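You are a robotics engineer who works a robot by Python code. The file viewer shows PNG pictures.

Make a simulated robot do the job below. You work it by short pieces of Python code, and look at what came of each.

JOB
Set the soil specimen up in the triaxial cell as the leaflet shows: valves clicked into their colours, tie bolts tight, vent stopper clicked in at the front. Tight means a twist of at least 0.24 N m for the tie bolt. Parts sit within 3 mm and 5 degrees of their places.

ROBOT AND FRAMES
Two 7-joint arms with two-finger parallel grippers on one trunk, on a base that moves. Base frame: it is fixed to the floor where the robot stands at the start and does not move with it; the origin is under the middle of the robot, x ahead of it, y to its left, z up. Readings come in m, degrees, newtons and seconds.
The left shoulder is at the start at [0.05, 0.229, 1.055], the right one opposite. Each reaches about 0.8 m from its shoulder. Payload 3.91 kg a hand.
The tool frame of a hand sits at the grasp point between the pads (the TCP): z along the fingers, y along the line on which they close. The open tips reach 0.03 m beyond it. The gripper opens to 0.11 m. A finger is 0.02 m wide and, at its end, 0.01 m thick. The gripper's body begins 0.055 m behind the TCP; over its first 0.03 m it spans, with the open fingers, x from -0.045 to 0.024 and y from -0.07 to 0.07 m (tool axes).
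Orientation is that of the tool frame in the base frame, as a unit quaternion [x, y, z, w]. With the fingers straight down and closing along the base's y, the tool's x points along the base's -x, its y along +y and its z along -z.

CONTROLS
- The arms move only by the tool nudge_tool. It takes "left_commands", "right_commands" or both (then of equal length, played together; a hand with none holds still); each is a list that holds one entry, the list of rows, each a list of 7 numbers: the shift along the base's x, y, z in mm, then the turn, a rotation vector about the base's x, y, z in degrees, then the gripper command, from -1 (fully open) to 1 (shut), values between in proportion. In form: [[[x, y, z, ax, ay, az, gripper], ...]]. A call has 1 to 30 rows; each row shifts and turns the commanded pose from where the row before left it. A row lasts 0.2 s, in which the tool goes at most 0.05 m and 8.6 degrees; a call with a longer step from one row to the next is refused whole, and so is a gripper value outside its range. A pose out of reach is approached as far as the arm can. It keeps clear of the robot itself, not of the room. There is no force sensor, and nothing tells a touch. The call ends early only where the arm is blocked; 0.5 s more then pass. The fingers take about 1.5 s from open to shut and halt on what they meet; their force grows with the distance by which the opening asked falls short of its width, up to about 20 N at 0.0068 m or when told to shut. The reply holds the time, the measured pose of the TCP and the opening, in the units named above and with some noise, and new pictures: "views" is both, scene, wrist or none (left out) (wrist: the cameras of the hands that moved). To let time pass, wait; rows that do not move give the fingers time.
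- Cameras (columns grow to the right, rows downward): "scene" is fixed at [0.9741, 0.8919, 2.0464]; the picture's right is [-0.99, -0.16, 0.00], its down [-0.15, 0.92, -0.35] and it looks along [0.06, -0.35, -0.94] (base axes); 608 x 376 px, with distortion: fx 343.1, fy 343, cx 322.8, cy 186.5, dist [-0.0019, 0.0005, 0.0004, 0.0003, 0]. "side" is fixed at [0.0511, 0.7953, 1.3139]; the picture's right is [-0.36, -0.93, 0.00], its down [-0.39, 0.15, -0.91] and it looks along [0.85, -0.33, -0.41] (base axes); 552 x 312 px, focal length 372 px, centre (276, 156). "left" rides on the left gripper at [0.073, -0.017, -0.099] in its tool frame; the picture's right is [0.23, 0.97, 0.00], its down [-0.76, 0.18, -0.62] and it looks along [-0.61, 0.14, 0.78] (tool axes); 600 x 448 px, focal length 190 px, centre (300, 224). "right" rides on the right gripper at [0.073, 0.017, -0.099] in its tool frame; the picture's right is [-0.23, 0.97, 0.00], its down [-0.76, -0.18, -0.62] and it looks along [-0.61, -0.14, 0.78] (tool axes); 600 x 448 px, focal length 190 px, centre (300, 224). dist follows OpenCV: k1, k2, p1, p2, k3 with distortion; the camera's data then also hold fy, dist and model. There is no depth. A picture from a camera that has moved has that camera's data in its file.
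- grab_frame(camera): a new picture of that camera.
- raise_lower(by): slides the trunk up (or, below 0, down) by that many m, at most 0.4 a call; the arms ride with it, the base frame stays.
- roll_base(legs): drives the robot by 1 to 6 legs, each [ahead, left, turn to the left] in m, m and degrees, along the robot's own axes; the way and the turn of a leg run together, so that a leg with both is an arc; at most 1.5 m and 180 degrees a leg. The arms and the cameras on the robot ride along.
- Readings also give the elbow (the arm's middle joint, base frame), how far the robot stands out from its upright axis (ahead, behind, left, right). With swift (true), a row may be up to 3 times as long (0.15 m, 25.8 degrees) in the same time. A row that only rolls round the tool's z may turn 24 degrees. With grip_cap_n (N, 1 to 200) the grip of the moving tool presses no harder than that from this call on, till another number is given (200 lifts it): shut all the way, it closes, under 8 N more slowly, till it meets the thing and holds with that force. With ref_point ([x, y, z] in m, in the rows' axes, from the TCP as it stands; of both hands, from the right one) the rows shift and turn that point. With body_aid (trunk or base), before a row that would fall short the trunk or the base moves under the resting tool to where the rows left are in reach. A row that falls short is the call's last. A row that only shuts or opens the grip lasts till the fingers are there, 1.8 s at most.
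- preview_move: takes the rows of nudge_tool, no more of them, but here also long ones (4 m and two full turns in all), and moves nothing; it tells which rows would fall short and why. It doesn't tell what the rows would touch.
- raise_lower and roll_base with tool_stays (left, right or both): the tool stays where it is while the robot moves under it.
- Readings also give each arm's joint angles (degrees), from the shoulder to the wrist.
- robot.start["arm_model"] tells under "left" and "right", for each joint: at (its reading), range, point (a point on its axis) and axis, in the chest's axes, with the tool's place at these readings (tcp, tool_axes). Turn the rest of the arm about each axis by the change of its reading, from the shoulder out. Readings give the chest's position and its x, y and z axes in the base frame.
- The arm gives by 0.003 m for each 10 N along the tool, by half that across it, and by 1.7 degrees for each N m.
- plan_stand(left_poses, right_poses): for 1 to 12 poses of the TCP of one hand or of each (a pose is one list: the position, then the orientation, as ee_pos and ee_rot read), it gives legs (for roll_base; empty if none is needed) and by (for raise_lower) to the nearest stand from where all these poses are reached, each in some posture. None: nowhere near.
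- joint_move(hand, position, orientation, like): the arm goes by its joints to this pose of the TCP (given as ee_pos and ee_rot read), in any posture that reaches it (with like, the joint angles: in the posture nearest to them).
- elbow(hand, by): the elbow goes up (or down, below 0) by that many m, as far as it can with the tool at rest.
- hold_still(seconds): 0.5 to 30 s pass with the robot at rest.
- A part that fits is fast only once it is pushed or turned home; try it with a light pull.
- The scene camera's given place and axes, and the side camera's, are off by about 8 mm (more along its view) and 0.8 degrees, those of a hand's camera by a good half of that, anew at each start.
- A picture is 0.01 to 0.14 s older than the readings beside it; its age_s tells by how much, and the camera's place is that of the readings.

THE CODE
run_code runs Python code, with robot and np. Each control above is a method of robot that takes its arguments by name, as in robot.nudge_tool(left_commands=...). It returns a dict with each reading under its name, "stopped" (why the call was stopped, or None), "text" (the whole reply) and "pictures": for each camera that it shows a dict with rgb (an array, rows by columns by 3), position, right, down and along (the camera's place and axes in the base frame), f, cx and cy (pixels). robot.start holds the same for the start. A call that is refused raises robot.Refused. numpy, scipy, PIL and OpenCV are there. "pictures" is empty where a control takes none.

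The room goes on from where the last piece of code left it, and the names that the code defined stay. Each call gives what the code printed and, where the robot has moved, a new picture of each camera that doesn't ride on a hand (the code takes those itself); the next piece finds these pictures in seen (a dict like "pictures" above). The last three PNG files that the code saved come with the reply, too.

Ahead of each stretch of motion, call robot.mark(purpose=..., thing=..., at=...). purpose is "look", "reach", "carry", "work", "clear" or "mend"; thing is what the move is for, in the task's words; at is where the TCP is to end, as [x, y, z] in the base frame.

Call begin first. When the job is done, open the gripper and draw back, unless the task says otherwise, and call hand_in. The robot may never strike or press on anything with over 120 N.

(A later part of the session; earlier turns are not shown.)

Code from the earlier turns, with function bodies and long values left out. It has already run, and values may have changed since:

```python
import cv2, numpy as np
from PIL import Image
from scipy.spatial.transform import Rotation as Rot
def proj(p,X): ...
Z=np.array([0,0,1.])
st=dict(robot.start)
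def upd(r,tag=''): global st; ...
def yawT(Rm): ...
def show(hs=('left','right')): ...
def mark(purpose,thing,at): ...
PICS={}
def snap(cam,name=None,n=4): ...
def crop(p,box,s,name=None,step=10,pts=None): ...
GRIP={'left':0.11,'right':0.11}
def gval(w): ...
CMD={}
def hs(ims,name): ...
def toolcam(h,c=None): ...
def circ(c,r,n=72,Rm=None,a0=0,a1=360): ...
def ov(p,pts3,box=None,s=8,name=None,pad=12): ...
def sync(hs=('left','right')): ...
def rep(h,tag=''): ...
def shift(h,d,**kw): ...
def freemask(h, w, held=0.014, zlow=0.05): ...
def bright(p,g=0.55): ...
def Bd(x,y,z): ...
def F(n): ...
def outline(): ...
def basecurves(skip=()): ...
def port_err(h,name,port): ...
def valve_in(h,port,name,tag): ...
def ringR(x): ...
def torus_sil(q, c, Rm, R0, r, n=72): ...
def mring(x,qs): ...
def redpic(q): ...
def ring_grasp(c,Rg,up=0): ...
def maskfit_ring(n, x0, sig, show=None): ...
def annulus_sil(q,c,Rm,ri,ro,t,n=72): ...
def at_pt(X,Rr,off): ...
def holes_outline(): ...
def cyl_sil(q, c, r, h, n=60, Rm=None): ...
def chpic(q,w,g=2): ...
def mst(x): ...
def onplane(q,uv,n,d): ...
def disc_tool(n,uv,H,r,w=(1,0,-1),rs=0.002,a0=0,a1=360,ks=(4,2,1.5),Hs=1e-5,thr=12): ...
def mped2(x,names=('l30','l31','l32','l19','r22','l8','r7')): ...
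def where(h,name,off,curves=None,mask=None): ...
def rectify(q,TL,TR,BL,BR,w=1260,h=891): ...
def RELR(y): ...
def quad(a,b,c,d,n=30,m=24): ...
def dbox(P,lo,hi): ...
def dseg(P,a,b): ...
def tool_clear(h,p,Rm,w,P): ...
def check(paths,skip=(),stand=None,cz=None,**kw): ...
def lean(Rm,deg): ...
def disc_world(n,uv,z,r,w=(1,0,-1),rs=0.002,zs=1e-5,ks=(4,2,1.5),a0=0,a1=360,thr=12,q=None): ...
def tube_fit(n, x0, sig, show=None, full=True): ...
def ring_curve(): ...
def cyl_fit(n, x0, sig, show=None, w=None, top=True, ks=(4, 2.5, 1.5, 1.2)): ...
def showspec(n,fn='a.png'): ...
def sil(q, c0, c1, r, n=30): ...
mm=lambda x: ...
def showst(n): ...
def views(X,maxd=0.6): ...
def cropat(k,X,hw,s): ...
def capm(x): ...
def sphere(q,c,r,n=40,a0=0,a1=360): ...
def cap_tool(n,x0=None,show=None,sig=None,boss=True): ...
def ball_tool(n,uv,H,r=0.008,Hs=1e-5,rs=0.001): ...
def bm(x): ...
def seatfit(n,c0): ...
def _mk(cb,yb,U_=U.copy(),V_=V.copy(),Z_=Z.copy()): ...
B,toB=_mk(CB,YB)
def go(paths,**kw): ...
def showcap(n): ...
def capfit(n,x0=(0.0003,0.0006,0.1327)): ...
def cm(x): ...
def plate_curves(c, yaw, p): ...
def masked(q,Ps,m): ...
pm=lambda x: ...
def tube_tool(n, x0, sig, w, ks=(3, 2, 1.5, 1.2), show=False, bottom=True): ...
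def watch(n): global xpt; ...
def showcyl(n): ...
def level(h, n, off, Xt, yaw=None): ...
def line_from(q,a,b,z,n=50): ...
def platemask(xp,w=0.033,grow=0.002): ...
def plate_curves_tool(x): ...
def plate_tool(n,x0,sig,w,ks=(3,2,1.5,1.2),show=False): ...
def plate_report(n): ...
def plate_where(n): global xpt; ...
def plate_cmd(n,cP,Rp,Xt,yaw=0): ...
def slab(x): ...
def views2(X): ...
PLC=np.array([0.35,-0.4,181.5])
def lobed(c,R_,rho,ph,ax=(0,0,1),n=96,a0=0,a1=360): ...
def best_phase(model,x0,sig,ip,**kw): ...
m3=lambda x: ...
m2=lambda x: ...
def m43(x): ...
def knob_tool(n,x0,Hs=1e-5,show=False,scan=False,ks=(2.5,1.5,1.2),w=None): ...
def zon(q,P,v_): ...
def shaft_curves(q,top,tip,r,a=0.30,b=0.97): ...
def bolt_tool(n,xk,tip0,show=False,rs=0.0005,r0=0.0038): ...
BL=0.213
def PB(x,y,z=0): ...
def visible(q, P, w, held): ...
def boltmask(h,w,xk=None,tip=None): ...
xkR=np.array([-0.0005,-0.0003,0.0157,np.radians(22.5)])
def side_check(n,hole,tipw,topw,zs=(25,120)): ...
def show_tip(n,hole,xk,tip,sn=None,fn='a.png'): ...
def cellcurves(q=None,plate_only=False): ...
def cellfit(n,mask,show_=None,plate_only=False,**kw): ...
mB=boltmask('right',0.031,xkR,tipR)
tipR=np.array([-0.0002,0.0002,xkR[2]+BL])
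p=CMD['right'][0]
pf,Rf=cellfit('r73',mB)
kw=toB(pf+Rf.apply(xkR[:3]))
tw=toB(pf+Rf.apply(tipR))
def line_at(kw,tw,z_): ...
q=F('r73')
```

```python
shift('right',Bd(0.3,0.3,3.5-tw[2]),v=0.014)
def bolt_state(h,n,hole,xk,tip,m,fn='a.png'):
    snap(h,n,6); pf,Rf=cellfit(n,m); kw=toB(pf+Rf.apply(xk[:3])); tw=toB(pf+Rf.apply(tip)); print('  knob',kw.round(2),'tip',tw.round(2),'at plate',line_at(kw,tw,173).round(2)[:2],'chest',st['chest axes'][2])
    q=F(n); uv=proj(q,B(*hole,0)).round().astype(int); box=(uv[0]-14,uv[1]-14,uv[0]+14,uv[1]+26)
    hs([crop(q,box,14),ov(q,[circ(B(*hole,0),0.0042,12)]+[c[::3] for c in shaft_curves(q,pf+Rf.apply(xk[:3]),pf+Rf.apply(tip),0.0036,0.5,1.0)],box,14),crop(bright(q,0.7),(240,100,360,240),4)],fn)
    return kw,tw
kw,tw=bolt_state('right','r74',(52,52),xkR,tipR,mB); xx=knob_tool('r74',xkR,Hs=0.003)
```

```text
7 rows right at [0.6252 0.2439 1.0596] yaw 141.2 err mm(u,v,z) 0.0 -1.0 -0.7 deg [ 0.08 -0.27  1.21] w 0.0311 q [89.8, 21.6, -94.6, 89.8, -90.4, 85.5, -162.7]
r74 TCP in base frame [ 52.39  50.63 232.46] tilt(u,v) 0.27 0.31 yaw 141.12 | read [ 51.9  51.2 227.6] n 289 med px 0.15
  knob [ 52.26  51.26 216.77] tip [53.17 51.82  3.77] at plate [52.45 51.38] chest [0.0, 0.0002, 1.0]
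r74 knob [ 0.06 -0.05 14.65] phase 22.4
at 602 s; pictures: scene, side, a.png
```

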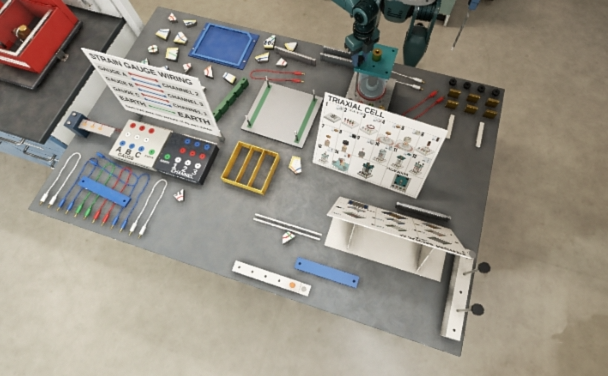

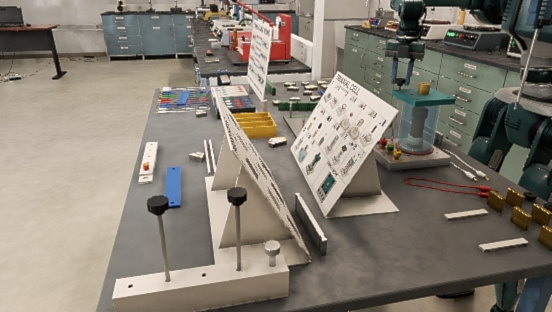

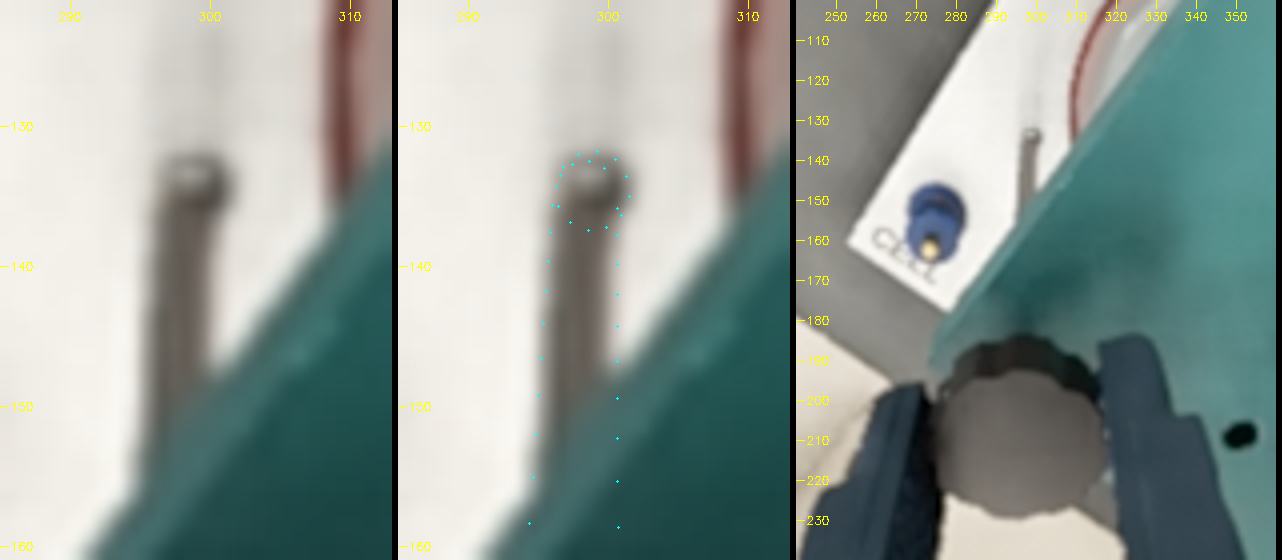

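```python
def swing(h,pivot,dtip,L=0.17):
    # turn the commanded pose about pivot so that a point L below it moves by dtip (world)
    Rd=Rot.from_rotvec(np.cross(-Z,dtip)/L); p,Rr_=CMD[h]; return pivot+Rd.apply(p-pivot),Rd*Rr_
p,Rr=swing('right',PB(52,52,-8),Bd(-1.1,-0.3,0))
go({'right':[(p,Rr),(p-Z*0.007,Rr)]},v=0.003,rad=0.0003)
kw,tw=bolt_state('right','r75',(52,52),xkR,tipR,mB); xx=knob_tool('r75',xkR,Hs=0.003)
```

```text
4 rows right at [0.6246 0.2445 1.0533] yaw 141.2 err mm(u,v,z) -0.9 -0.5 0.0 deg [ 0.11 -0.19  1.22] w 0.0311 q [89.0, 21.7, -94.8, 89.6, -90.8, 84.6, -162.9]
r75 TCP in base frame [ 52.51  51.01 225.94] tilt(u,v) -0.17 0.13 yaw 141.12 | read [ 51.3  51.7 221.3] n 289 med px 0.16
  knob [ 52.26  51.6  210.24] tip [51.56 51.51 -2.76] at plate [52.14 51.58] chest [0.0, 0.0001, 1.0]
r75 knob [ 0.2   0.01 14.49] phase 22.5
at 603 s; pictures: scene, side, a.png
```

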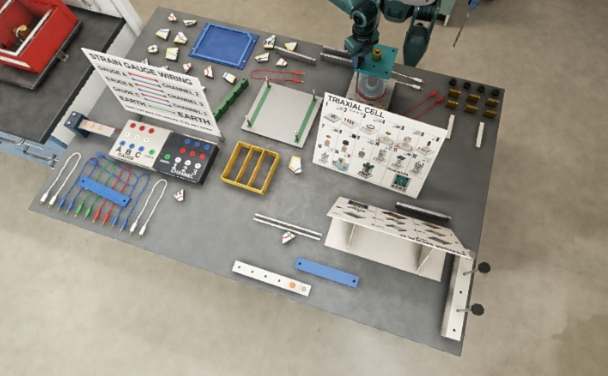

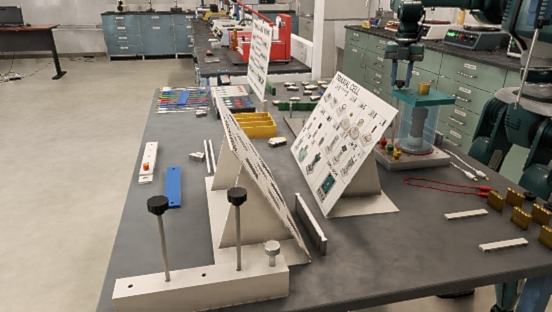

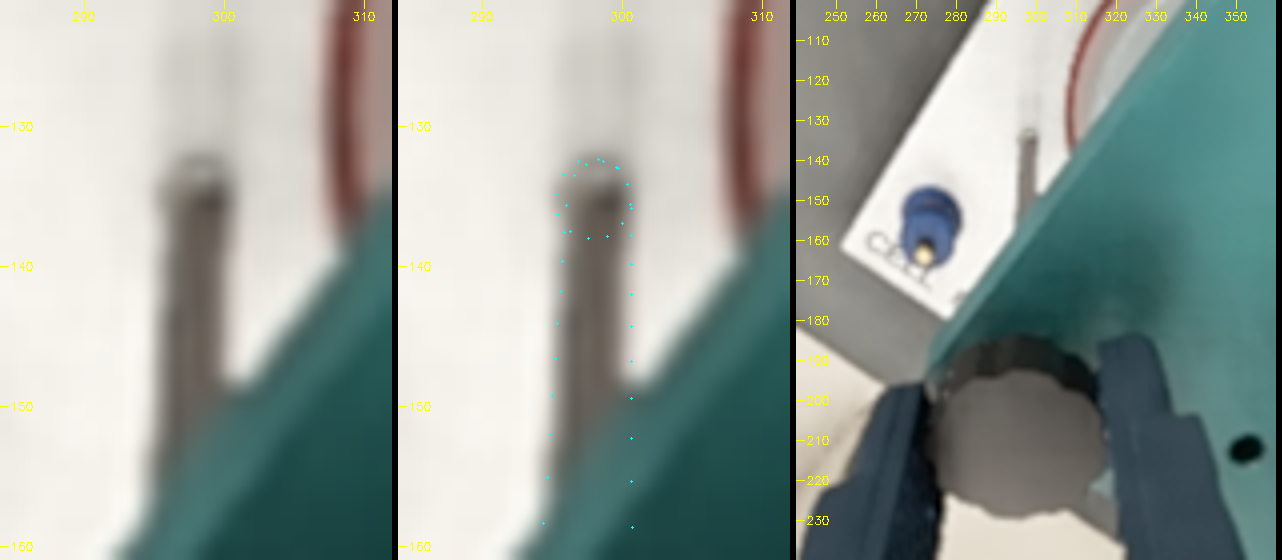

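```python
xkR=np.array([-0.0001,-0.0001,0.0149,np.radians(22.5)]); tipR=np.array([-0.0002,0.0002,xkR[2]+BL])
shift('right',Bd(0.1,0.1,-5),v=0.003)
kw,tw=bolt_state('right','r76',(52,52),xkR,tipR,mB); xx=knob_tool('r76',xkR,Hs=0.003)
snap('side','D23',8); crop(PICS['D23'],(380,65,430,105),16,'b.png');
```

```text
4 rows right at [0.6242 0.2448 1.05  ] yaw 141.2 err mm(u,v,z) -1.4 -0.3 1.7 deg [ 0.12 -0.21  1.19] w 0.0311 q [88.6, 21.6, -95.0, 89.4, -91.1, 84.2, -163.0]
r76 TCP in base frame [ 51.66  51.12 222.1 ] tilt(u,v) -0.19 0.21 yaw 141.02 | read [ 50.9  52.  218. ] n 287 med px 0.19
  knob [ 51.6   51.32 207.2 ] tip [50.63 51.92 -5.8 ] at plate [51.44 51.41] chest [-0.0003, 0.0001, 1.0]
r76 knob [ 0.28  0.03 13.7 ] phase 20.2
at 604 s; pictures: scene, side, a.png, b.png
```

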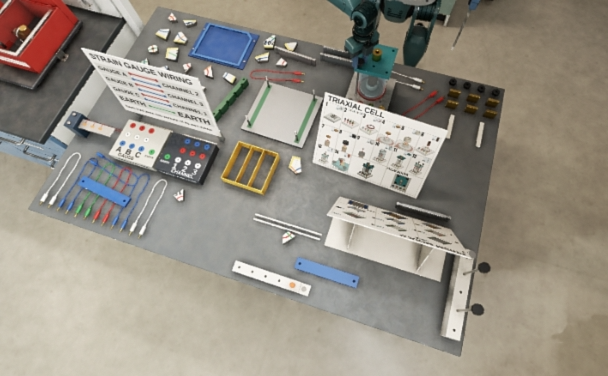

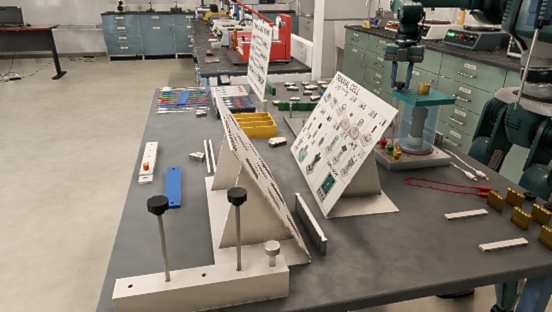

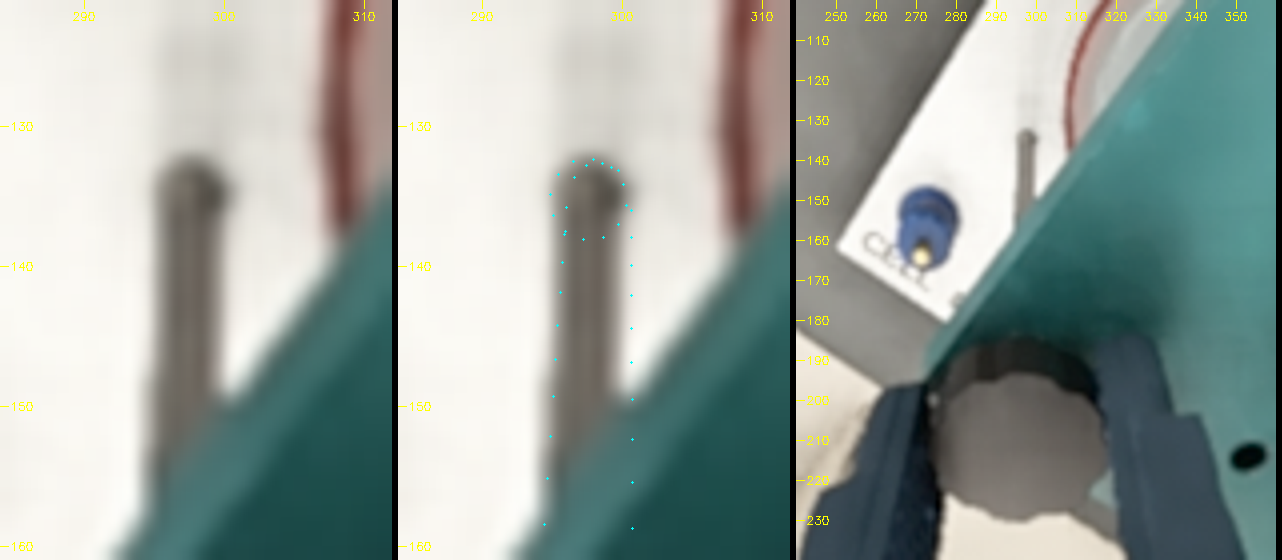

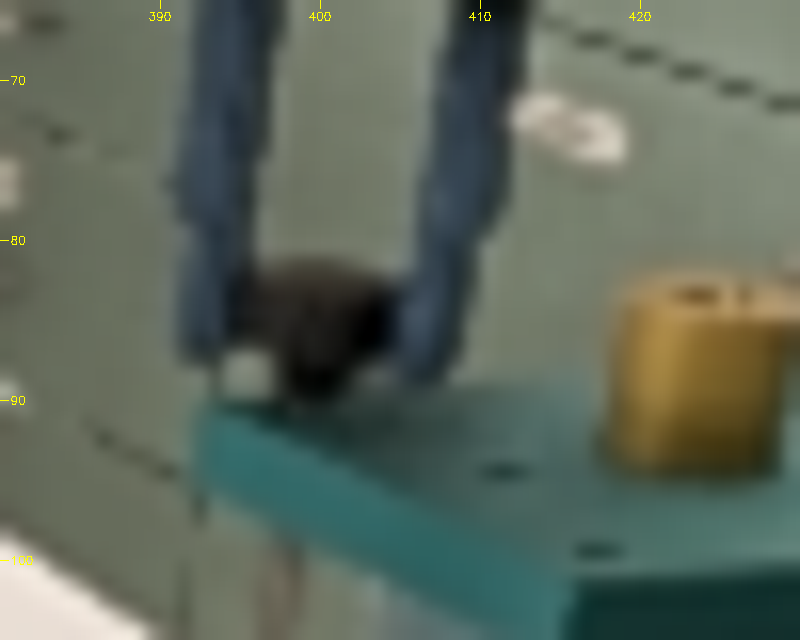

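```python
def roll(h,deg,feed=0.0,step=None,w=None,settle=0.5,cap=None):
    # roll round the tool's own z (positive: clockwise seen from above), with feed along it
    p,Rr_=CMD[h]; ax=Rr_.apply([0,0,1.]); step=step or (8.4 if feed else 22); n=max(2,int(np.ceil(abs(deg)/step+0.9))); wt=np.ones(n)
    if n>=4: wt[0]=0.6; wt[-1]=0.5
    wt/=wt.sum(); w=GRIP[h] if w is None else w
    j7=st[h+'_joint angles'][6]+deg*(1 if h=='right' else -1); assert abs(j7)<168,('wrist range',j7)
    rows=[[*map(float,ax*feed*1e3*k),*map(float,ax*deg*k),gval(w)] for k in wt]
    for a in range(0,n,30):
        args={h+'_commands':[rows[a:a+30]]}
        if cap: args['grip_cap_n']=cap
        r_=upd(robot.nudge_tool(views='none',**args),'roll')
        extra=[k for k in r_ if k not in robot.start and k!='pictures' and 'joints allow' not in k]
        if extra: print({k:r_[k] for k in extra})
        if r_.get('stopped') or extra: print('STOPPED',r_.get('stopped')); sync([h]); show((h,)); raise RuntimeError('stopped')
    if settle: upd(robot.hold_still(seconds=settle))
    CMD[h]=(p+ax*feed,Rot.from_rotvec(ax*np.radians(deg))*Rr_); GRIP[h]=w; rep(h,'roll %d'%deg)
def knob_state(h,n,hole,xk,fn='a.png'):
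    snap(h,n,6); x_,im=knob_tool(n,xk,Hs=0.003,show=True); pf,Rf=cellfit(n,boltmask(h,PICS[n]['w'],x_,None),show_='b.png'); kw=toB(pf+Rf.apply(x_[:3]))
    print('  knob top',kw.round(2),'world phase %.1f'%((yawT(Rf)-np.degrees(x_[3]))%45),'chest',st['chest axes'][2],'J7',st[h+'_joint angles'][6]); Image.fromarray(im).save(fn); return x_,kw
mark('work','tie bolt',B(52,52,216))
roll('right',120,step=15)
xkR,kw=knob_state('right','r77',(52,52),xx)
snap('side','D24',8); crop(PICS['D24'],(380,65,430,105),16,'c.png');
```

```text
roll 120 right at [0.6243 0.244  1.0495] yaw 21.2 err mm(u,v,z) -1.4 -1.0 1.2 deg [ 0.03 -0.17  1.24] w 0.0311 q [87.7, 21.7, -94.2, 89.4, -92.0, 84.7, -43.2]
r77 knob [-0.6  -0.37 15.27] phase 20.7
r77 TCP in base frame [ 51.61  51.5  221.9 ] tilt(u,v) -0.12 0.00 yaw 21.16 | read [ 50.5  56.7 217.5] n 285 med px 0.19
  knob top [ 52.27  51.37 206.63] world phase 0.5 chest [-0.0001, 0.0003, 1.0] J7 -43.2
at 606 s; pictures: scene, side, b.png, a.png, c.png
```

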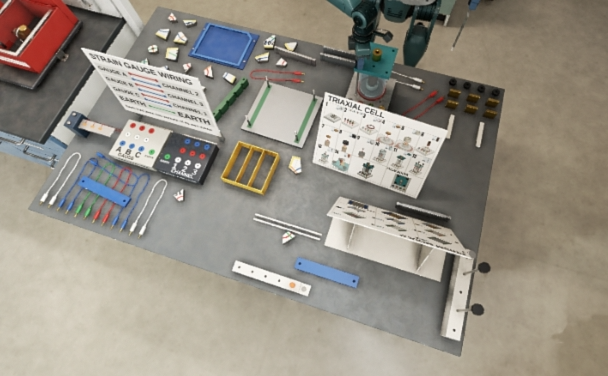

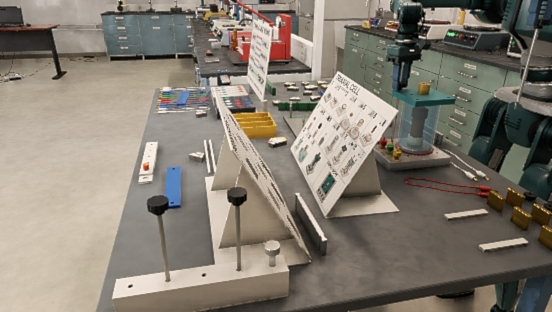

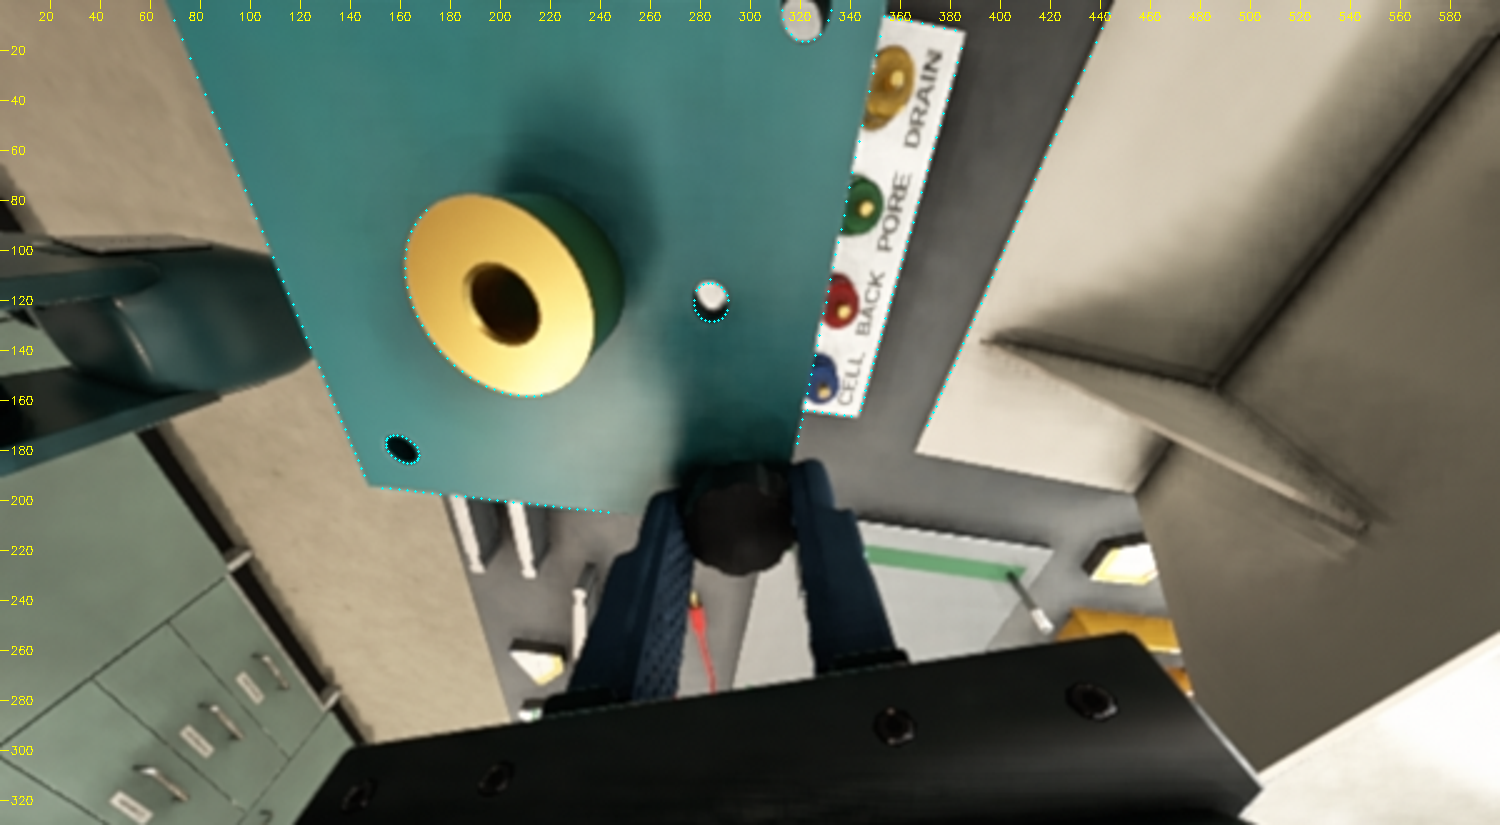

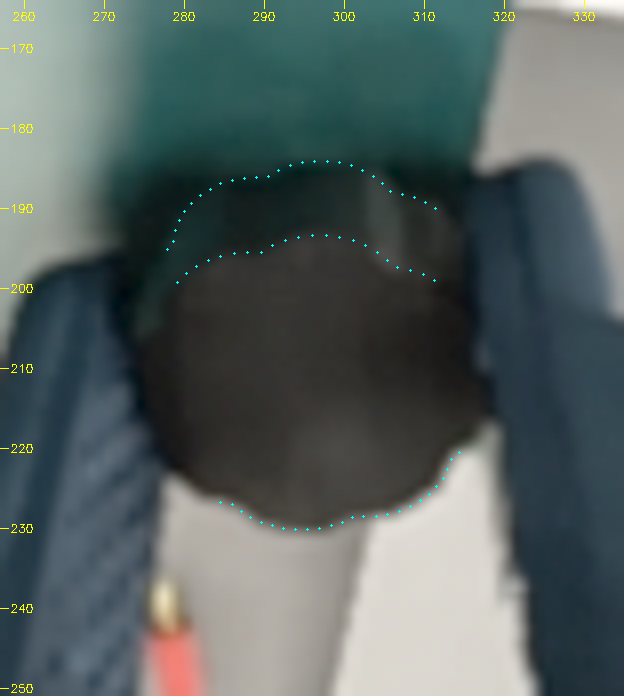

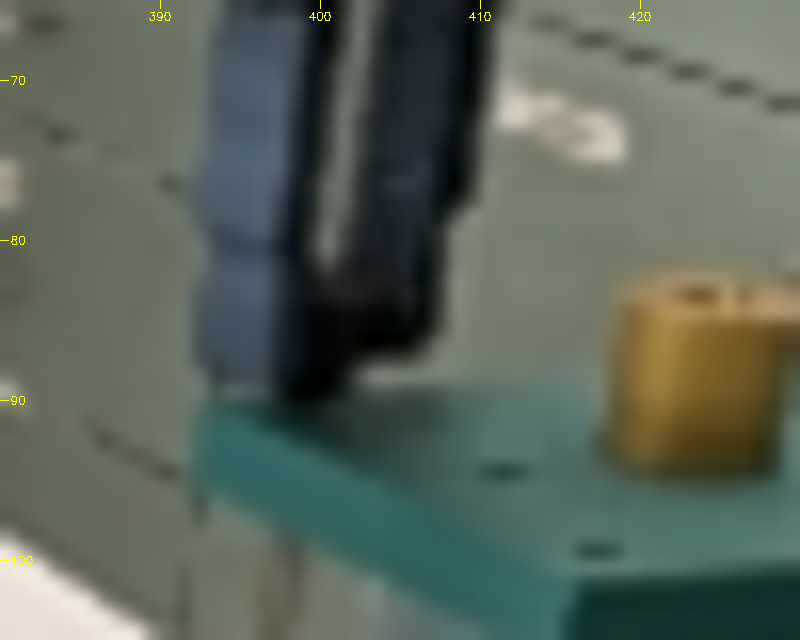

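```python
def roll(h,deg,feed=0.0,step=20,w=None,settle=0.5,cap=None):
    # roll round the tool's own z (positive: clockwise seen from above); the feed goes with the slow first and last rows
    p,Rr_=CMD[h]; ax=Rr_.apply([0,0,1.]); w=GRIP[h] if w is None else w; s_=np.sign(deg); A=abs(deg)
    if A<=17: ang=[A/2,A/2]
    else: n=int(np.ceil((A-16.8)/step)); ang=[8.4]+[(A-16.8)/n]*n+[8.4]
    j7=st[h+'_joint angles'][6]+deg*(1 if h=='right' else -1); assert abs(j7)<168,('wrist range',j7)
    rows=[[*map(float,ax*feed*500*(i in(0,len(ang)-1))),*map(float,ax*a*s_),gval(w)] for i,a in enumerate(ang)]
    for a in range(0,len(rows),30):
        args={h+'_commands':[rows[a:a+30]]}
        if cap: args['grip_cap_n']=cap
        r_=upd(robot.nudge_tool(views='none',**args),'roll')
        extra=[k for k in r_ if k not in robot.start and k!='pictures' and 'joints allow' not in k]
        if extra: print({k:r_[k] for k in extra})
        if r_.get('stopped') or extra: print('STOPPED',r_.get('stopped')); sync([h]); show((h,)); raise RuntimeError('stopped')
    if settle: upd(robot.hold_still(seconds=settle))
    CMD[h]=(p+ax*feed,Rot.from_rotvec(ax*np.radians(deg))*Rr_); GRIP[h]=w; rep(h,'roll %d'%deg)
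roll('right',200,feed=0.001,step=16)
xkR,kw=knob_state('right','r78',(52,52),xkR)
snap('side','D25',8); crop(PICS['D25'],(380,65,430,105),16,'c.png');
```

```text
roll 200 right at [0.6247 0.2445 1.0483] yaw -178.9 err mm(u,v,z) -0.9 -0.5 1.0 deg [ 0.3  -0.28  1.13] w 0.0311 q [86.3, 21.5, -92.7, 89.3, -93.4, 85.7, 157.1]
r78 knob [ 0.36 -0.16 13.6 ] phase 20.6
r78 TCP in base frame [ 52.01  51.73 221.37] tilt(u,v) -0.20 0.13 yaw -179.03 | read [ 53.6  51.6 216.3] n 393 med px 0.21
  knob top [ 52.33  51.93 207.77] world phase 25.4 chest [-0.0001, -0.0003, 1.0] J7 157.1
at 610 s; pictures: scene, side, b.png, a.png, c.png
```

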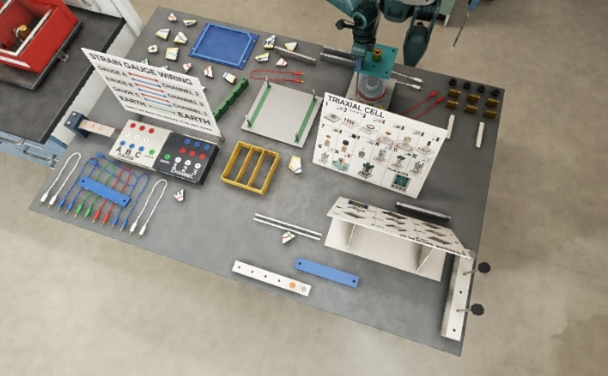

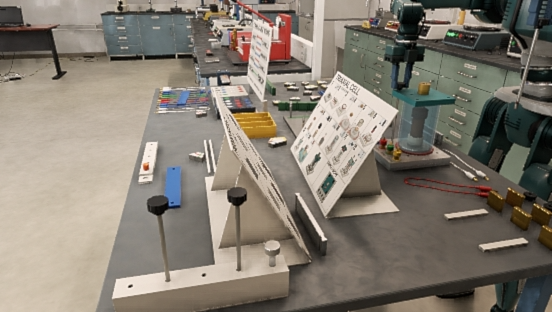

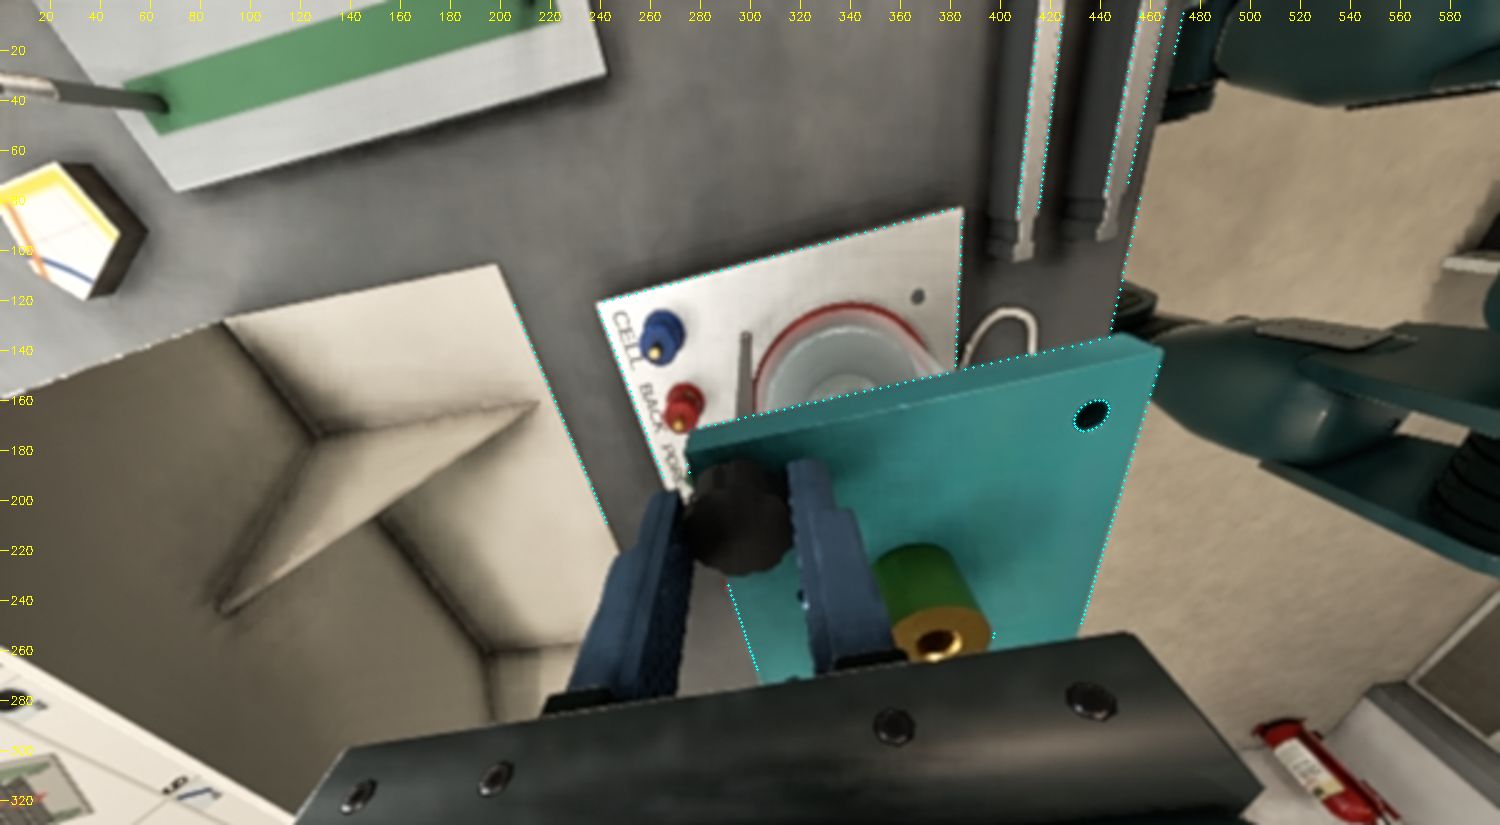

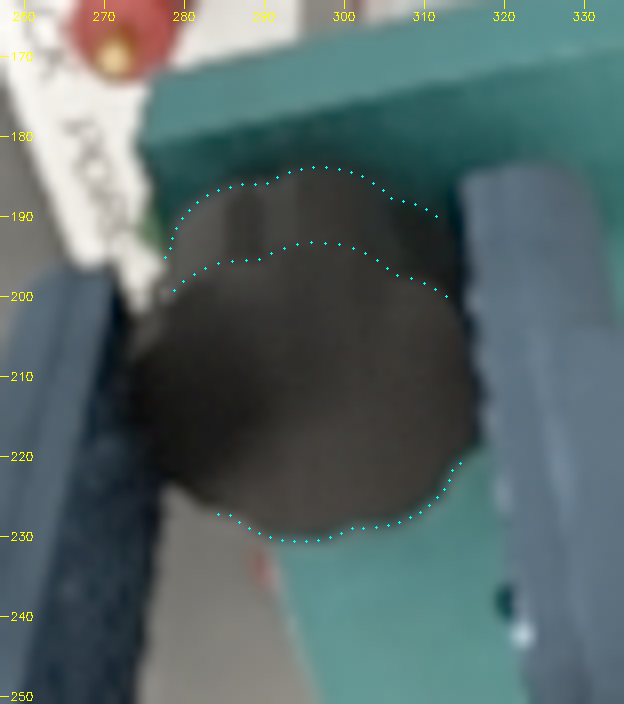

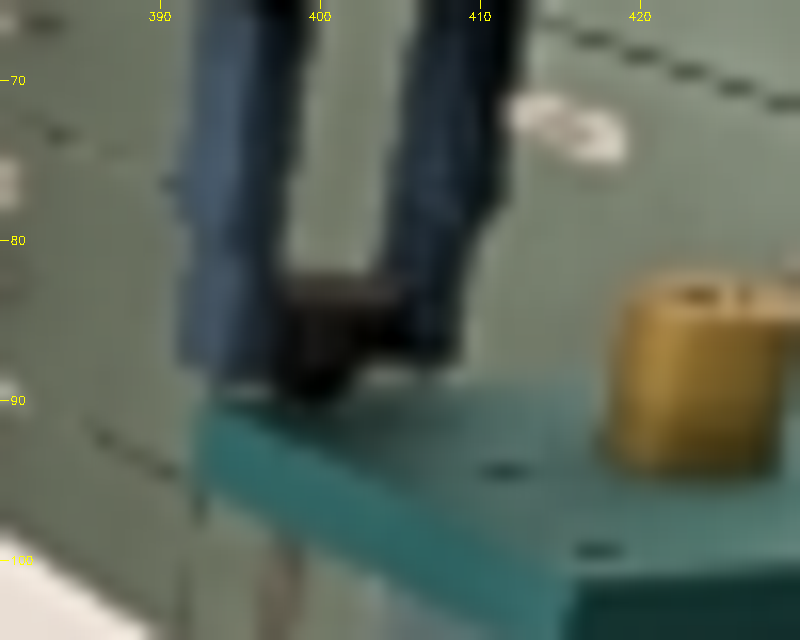

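```python
def rewind(h,deg=320,w=0.042,dz=0.0):
    grip_rows=[[0,0,0,0,0,0,gval(w)]]; upd(robot.nudge_tool(views='none',**{h+'_commands':[grip_rows]})); GRIP[h]=w
    roll(h,-deg,feed=dz,step=23.5,settle=0)
def knob_z(h,n,hole,xk,fn='a.png',axis=None):
    # knob height with its centre held on the bolt's axis
    snap(h,n,6); pf,Rf=cellfit(n,boltmask(h,PICS[n]['w'],xk,None)); q=bright(F(n),0.6); mk=freemask(h,PICS[n]['w'],0)
    q_t=toolcam(h); q_t['rgb']=q['rgb']; s=-13 if h=='left' else 13
    x_,im=knob_tool(n,xk,Hs=0.003,show=True,scan=True); kw=toB(pf+Rf.apply(x_[:3]))
    o=toB(q['position']); d=kw-o; a=np.array([hole[0]+PLC[0]*.6,hole[1]+PLC[1]*.6]) if axis is None else np.array(axis); t=((a-o[:2])@d[:2])/(d[:2]@d[:2]); za=(o+d*t)[2]
    print('  knob top',kw.round(2),'on axis z %.2f'%za,'world phase %.1f'%((yawT(Rf)-np.degrees(x_[3]))%45),'chest',st['chest axes'][2],'J7',st[h+'_joint angles'][6]); Image.fromarray(im).save(fn); return x_,kw,za
rewind('right')
xkR,kw,za=knob_z('right','r79',(52,52),xkR)
snap('side','D26',10); hs([crop(PICS[n],(388,72,414,98),20) for n in('D23','D26')],'c.png')
```

```text
roll -320 right at [0.6245 0.2444 1.0485] yaw 141.3 err mm(u,v,z) -1.1 -0.7 1.2 deg [-0.01 -0.22  1.31] w 0.0421 q [88.5, 21.7, -95.6, 89.5, -91.2, 83.6, -163.1]
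r79 TCP in base frame [ 53.35  50.39 220.04] tilt(u,v) -0.20 0.11 yaw 141.11 | read [ 51.2  51.6 216.5] n 293 med px 0.18
scores [(np.float64(0.295), np.float64(26.0)), (np.float64(0.3), np.float64(26.2)), (np.float64(0.623), np.float64(6.4)), (np.float64(0.624), np.float64(6.3))]
r79 knob [-1.61  0.55 13.05] phase 26.0
  knob top [ 51.7  51.  207. ] on axis z 206.58 world phase 25.1 chest [0.0, 0.0, 1.0] J7 -163.1
at 614 s; pictures: scene, side, a.png, c.png
```

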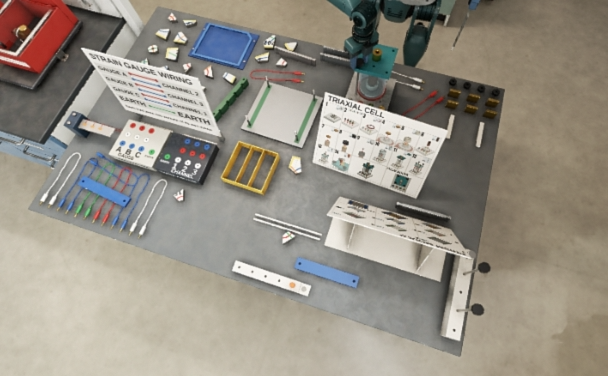

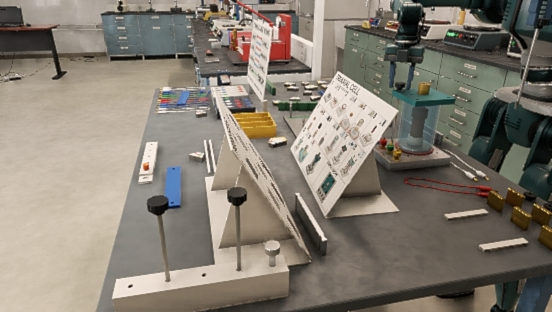

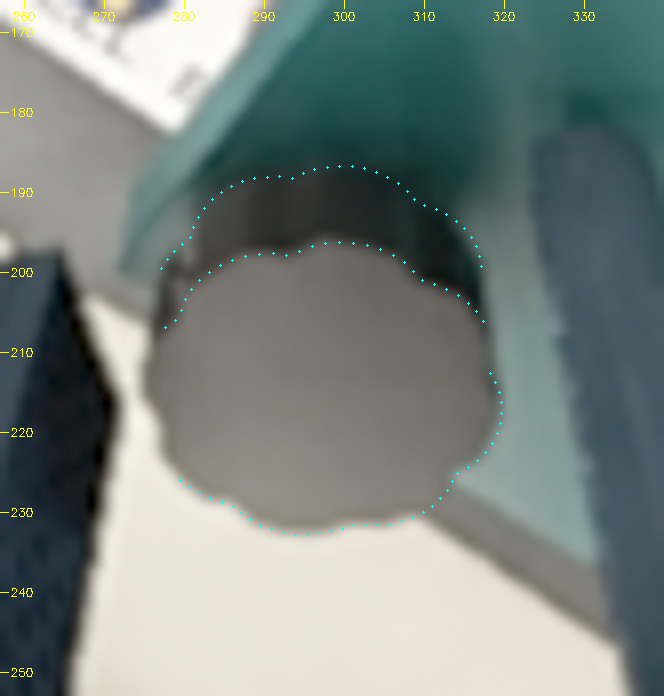

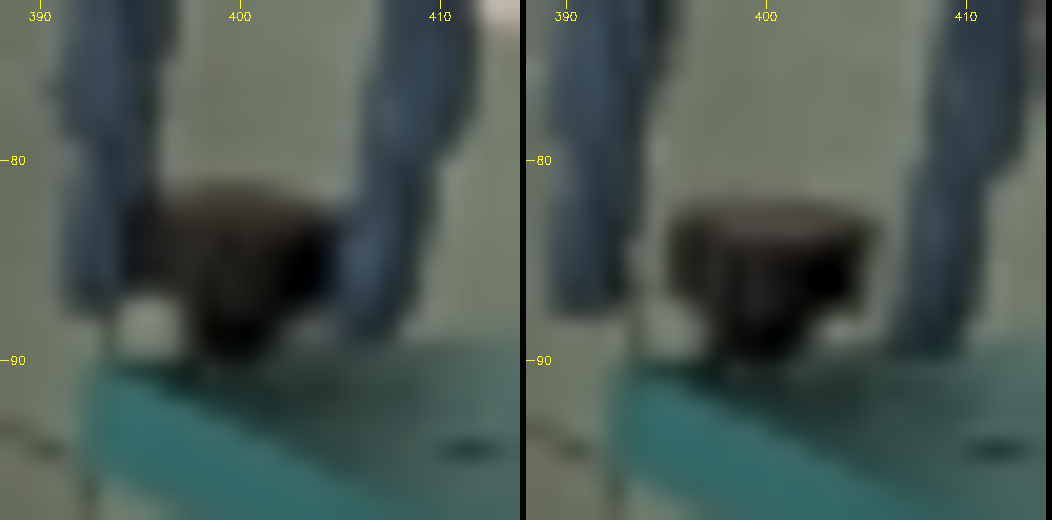

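```python
def stroke(h,deg=320,feed=0.001,d=None,step=18):
    rows=[]
    if d is not None and np.linalg.norm(d)>0.0004:
        rows+=[[*map(float,np.asarray(d)*1e3),0,0,0,gval(GRIP[h])]]; CMD[h]=(CMD[h][0]+d,CMD[h][1])
    upd(robot.nudge_tool(views='none',grip_cap_n=200,**{h+'_commands':[rows+[[0,0,0,0,0,0,1]]]})); GRIP[h]=0.0; print('grip width',st[h+'_gripper_width'])
    roll(h,deg,feed=feed,step=step,settle=0)
stroke('right',320,0.001,Bd(-1.2,1.0,0))
xkR,kw,za=knob_z('right','r80',(52,52),np.array([0,0,0.0135,0.4]))
snap('side','D27',10); hs([crop(PICS[n],(388,72,414,98),20) for n in('D25','D27')],'c.png')
```

```text
grip width 0.0304
roll 320 right at [0.6228 0.243  1.0465] yaw -178.9 err mm(u,v,z) -1.6 -3.1 0.2 deg [ 0.3  -0.21  1.12] w 0.0304 q [87.5, 21.5, -93.3, 89.5, -92.5, 85.5, 157.3]
r80 TCP in base frame [ 51.93  51.68 219.38] tilt(u,v) -0.20 0.25 yaw -178.73 | read [ 51.7  50.  214.4] n 389 med px 0.20
scores [(np.float64(0.289), np.float64(24.6)), (np.float64(0.291), np.float64(24.6)), (np.float64(0.291), np.float64(24.7)), (np.float64(0.292), np.float64(24.4))]
r80 knob [ 0.38 -0.06 12.98] phase 24.6
  knob top [ 52.26  51.81 206.4 ] on axis z 206.34 world phase 21.6 chest [0.0, -0.0004, 1.0] J7 157.3
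at 620 s; pictures: scene, side, a.png, c.png
```

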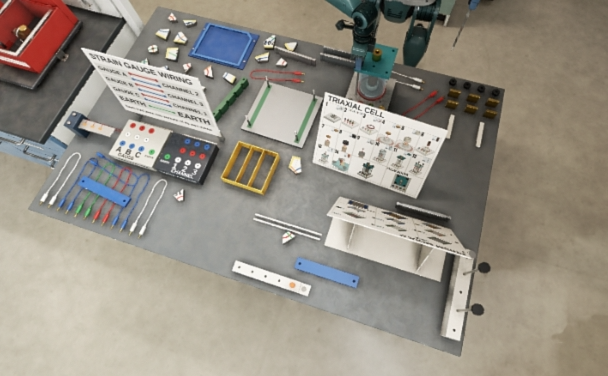

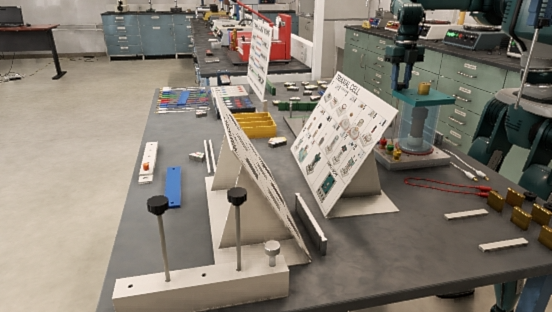

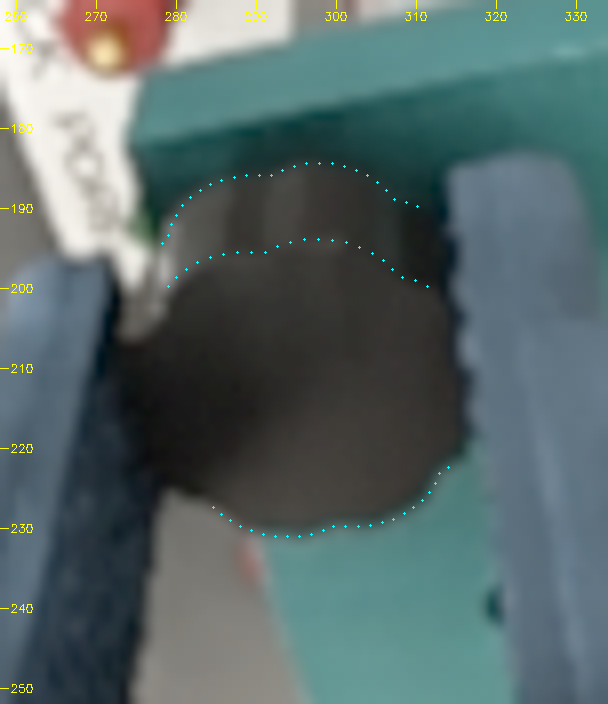

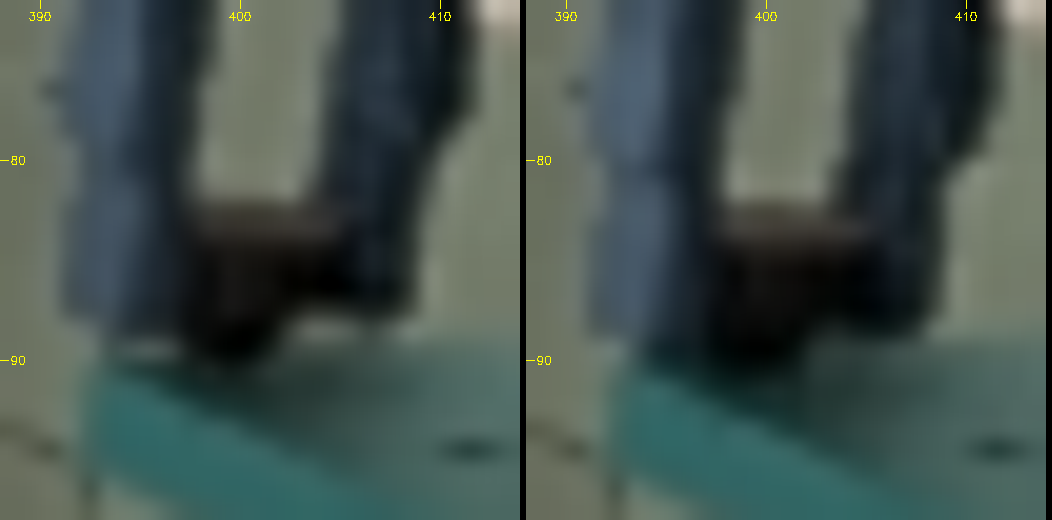

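```python
NPIC={'left':87,'right':81}
def nm(h):
    NPIC[h]+=1; return h[0]+str(NPIC[h]-1)
def cycle(h,hole,deg=320,back=None,feed=0.0012,zk=13.8):
    rewind(h,deg if back is None else back); n=nm(h)
    x0,kw0,za0=knob_z(h,n,hole,np.array([0,0,zk*1e-3,0.4])); pf,Rf=PICS[n]['ftcp']; t=toB(pf)
    d=Bd((hole[0]+PLC[0]*.6-t[0])*0.6,(hole[1]+PLC[1]*.6-t[1])*0.6,np.clip((za0+kw0[2])/2+zk-t[2],-2,1)*0.7)
    stroke(h,deg,feed,d); n=nm(h)
    x1,kw1,za1=knob_z(h,n,hole,np.array([0,0,zk*1e-3,0.4])); slip=(np.degrees(x1[3]-x0[3])+22.5)%45-22.5
    print('== sank %.1f, top %.1f, knob lag in hand %.1f deg (mod 45)'%((za0+kw0[2]-za1-kw1[2])/2,(za1+kw1[2])/2,-slip)); return (za1+kw1[2])/2,-slip
for i in range(2):
    zt,sl_=cycle('right',(52,52))
    if abs(sl_)>6 or zt<203: break
snap('side','D28',10); hs([crop(PICS[n],(388,72,414,98),20) for n in('D27','D28')],'c.png')
```

```text
roll -320 right at [0.6246 0.2461 1.0466] yaw 141.6 err mm(u,v,z) 0.1 0.0 0.3 deg [ 0.02 -0.11  1.6 ] w 0.0423 q [88.0, 21.5, -94.1, 89.0, -91.5, 84.9, -163.7]
r81 TCP in base frame [ 51.68  51.88 219.55] tilt(u,v) -0.32 0.01 yaw 141.33 | read [ 51.3  53.3 214.6] n 300 med px 0.18
scores [(np.float64(0.306), np.float64(30.4)), (np.float64(0.306), np.float64(30.5)), (np.float64(0.307), np.float64(30.5)), (np.float64(0.31), np.float64(30.4))]
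r81 knob [ 0.56  0.66 13.62] phase 30.4
  knob top [ 51.62  51.01 205.93] on axis z 205.57 world phase 20.9 chest [0.0, 0.0, 1.0] J7 -163.7
grip width 0.031
roll 320 right at [0.6233 0.2442 1.0463] yaw -178.7 err mm(u,v,z) -1.1 -1.9 1.2 deg [ 0.27 -0.2   1.31] w 0.031 q [86.3, 21.5, -92.2, 89.3, -93.6, 86.2, 157.0]
r82 TCP in base frame [ 51.48  51.81 218.76] tilt(u,v) -0.23 0.20 yaw -178.60 | read [ 52.2  51.2 214.2] n 389 med px 0.19
scores [(np.float64(0.336), np.float64(29.9)), (np.float64(0.342), np.float64(29.8)), (np.float64(0.344), np.float64(29.8)), (np.float64(0.345), np.float64(29.8))]
r82 knob [ 0.74 -0.05 13.43] phase 29.9
  knob top [ 52.17  51.92 205.33] on axis z 205.44 world phase 16.5 chest [0.0001, -0.0005, 1.0] J7 157.0
== sank 0.4, top 205.4, knob lag in hand 0.5 deg (mod 45)
roll -320 right at [0.6242 0.2461 1.0453] yaw 141.3 err mm(u,v,z) -0.2 0.1 0.2 deg [ 0.   -0.1   1.26] w 0.0419 q [87.5, 21.4, -94.2, 88.8, -91.9, 84.8, -163.5]
r83 TCP in base frame [ 52.    52.02 217.84] tilt(u,v) -0.19 -0.08 yaw 141.11 | read [ 50.9  53.4 213.3] n 290 med px 0.17
scores [(np.float64(0.348), np.float64(35.1)), (np.float64(0.351), np.float64(35.2)), (np.float64(0.353), np.float64(35.2)), (np.float64(0.355), np.float64(35.0))]
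r83 knob [ 0.5   0.91 12.91] phase 35.1
  knob top [ 51.77  50.98 204.93] on axis z 204.41 world phase 16.0 chest [0.0, 0.0, 1.0] J7 -163.5
grip width 0.031
roll 320 right at [0.6229 0.2442 1.0441] yaw -178.6 err mm(u,v,z) -1.6 -1.7 -0.2 deg [ 0.46 -0.37  1.35] w 0.031 q [82.6, 21.5, -87.9, 89.3, -97.1, 89.2, 156.7]
r84 TCP in base frame [ 51.75  51.77 218.03] tilt(u,v) -0.08 0.25 yaw -178.71 | read [ 51.8  51.3 212.1] n 390 med px 0.21
scores [(np.float64(0.313), np.float64(36.0)), (np.float64(0.314), np.float64(35.9)), (np.float64(0.315), np.float64(36.1)), (np.float64(0.317), np.float64(36.1))]
r84 knob [ 0.42 -0.06 13.76] phase 36.0
  knob top [ 52.16  51.9  204.28] on axis z 204.40 world phase 10.3 chest [0.0, -0.0003, 1.0] J7 156.7
== sank 0.3, top 204.3, knob lag in hand -0.9 deg (mod 45)
at 637 s; pictures: scene, side, a.png, c.png
```

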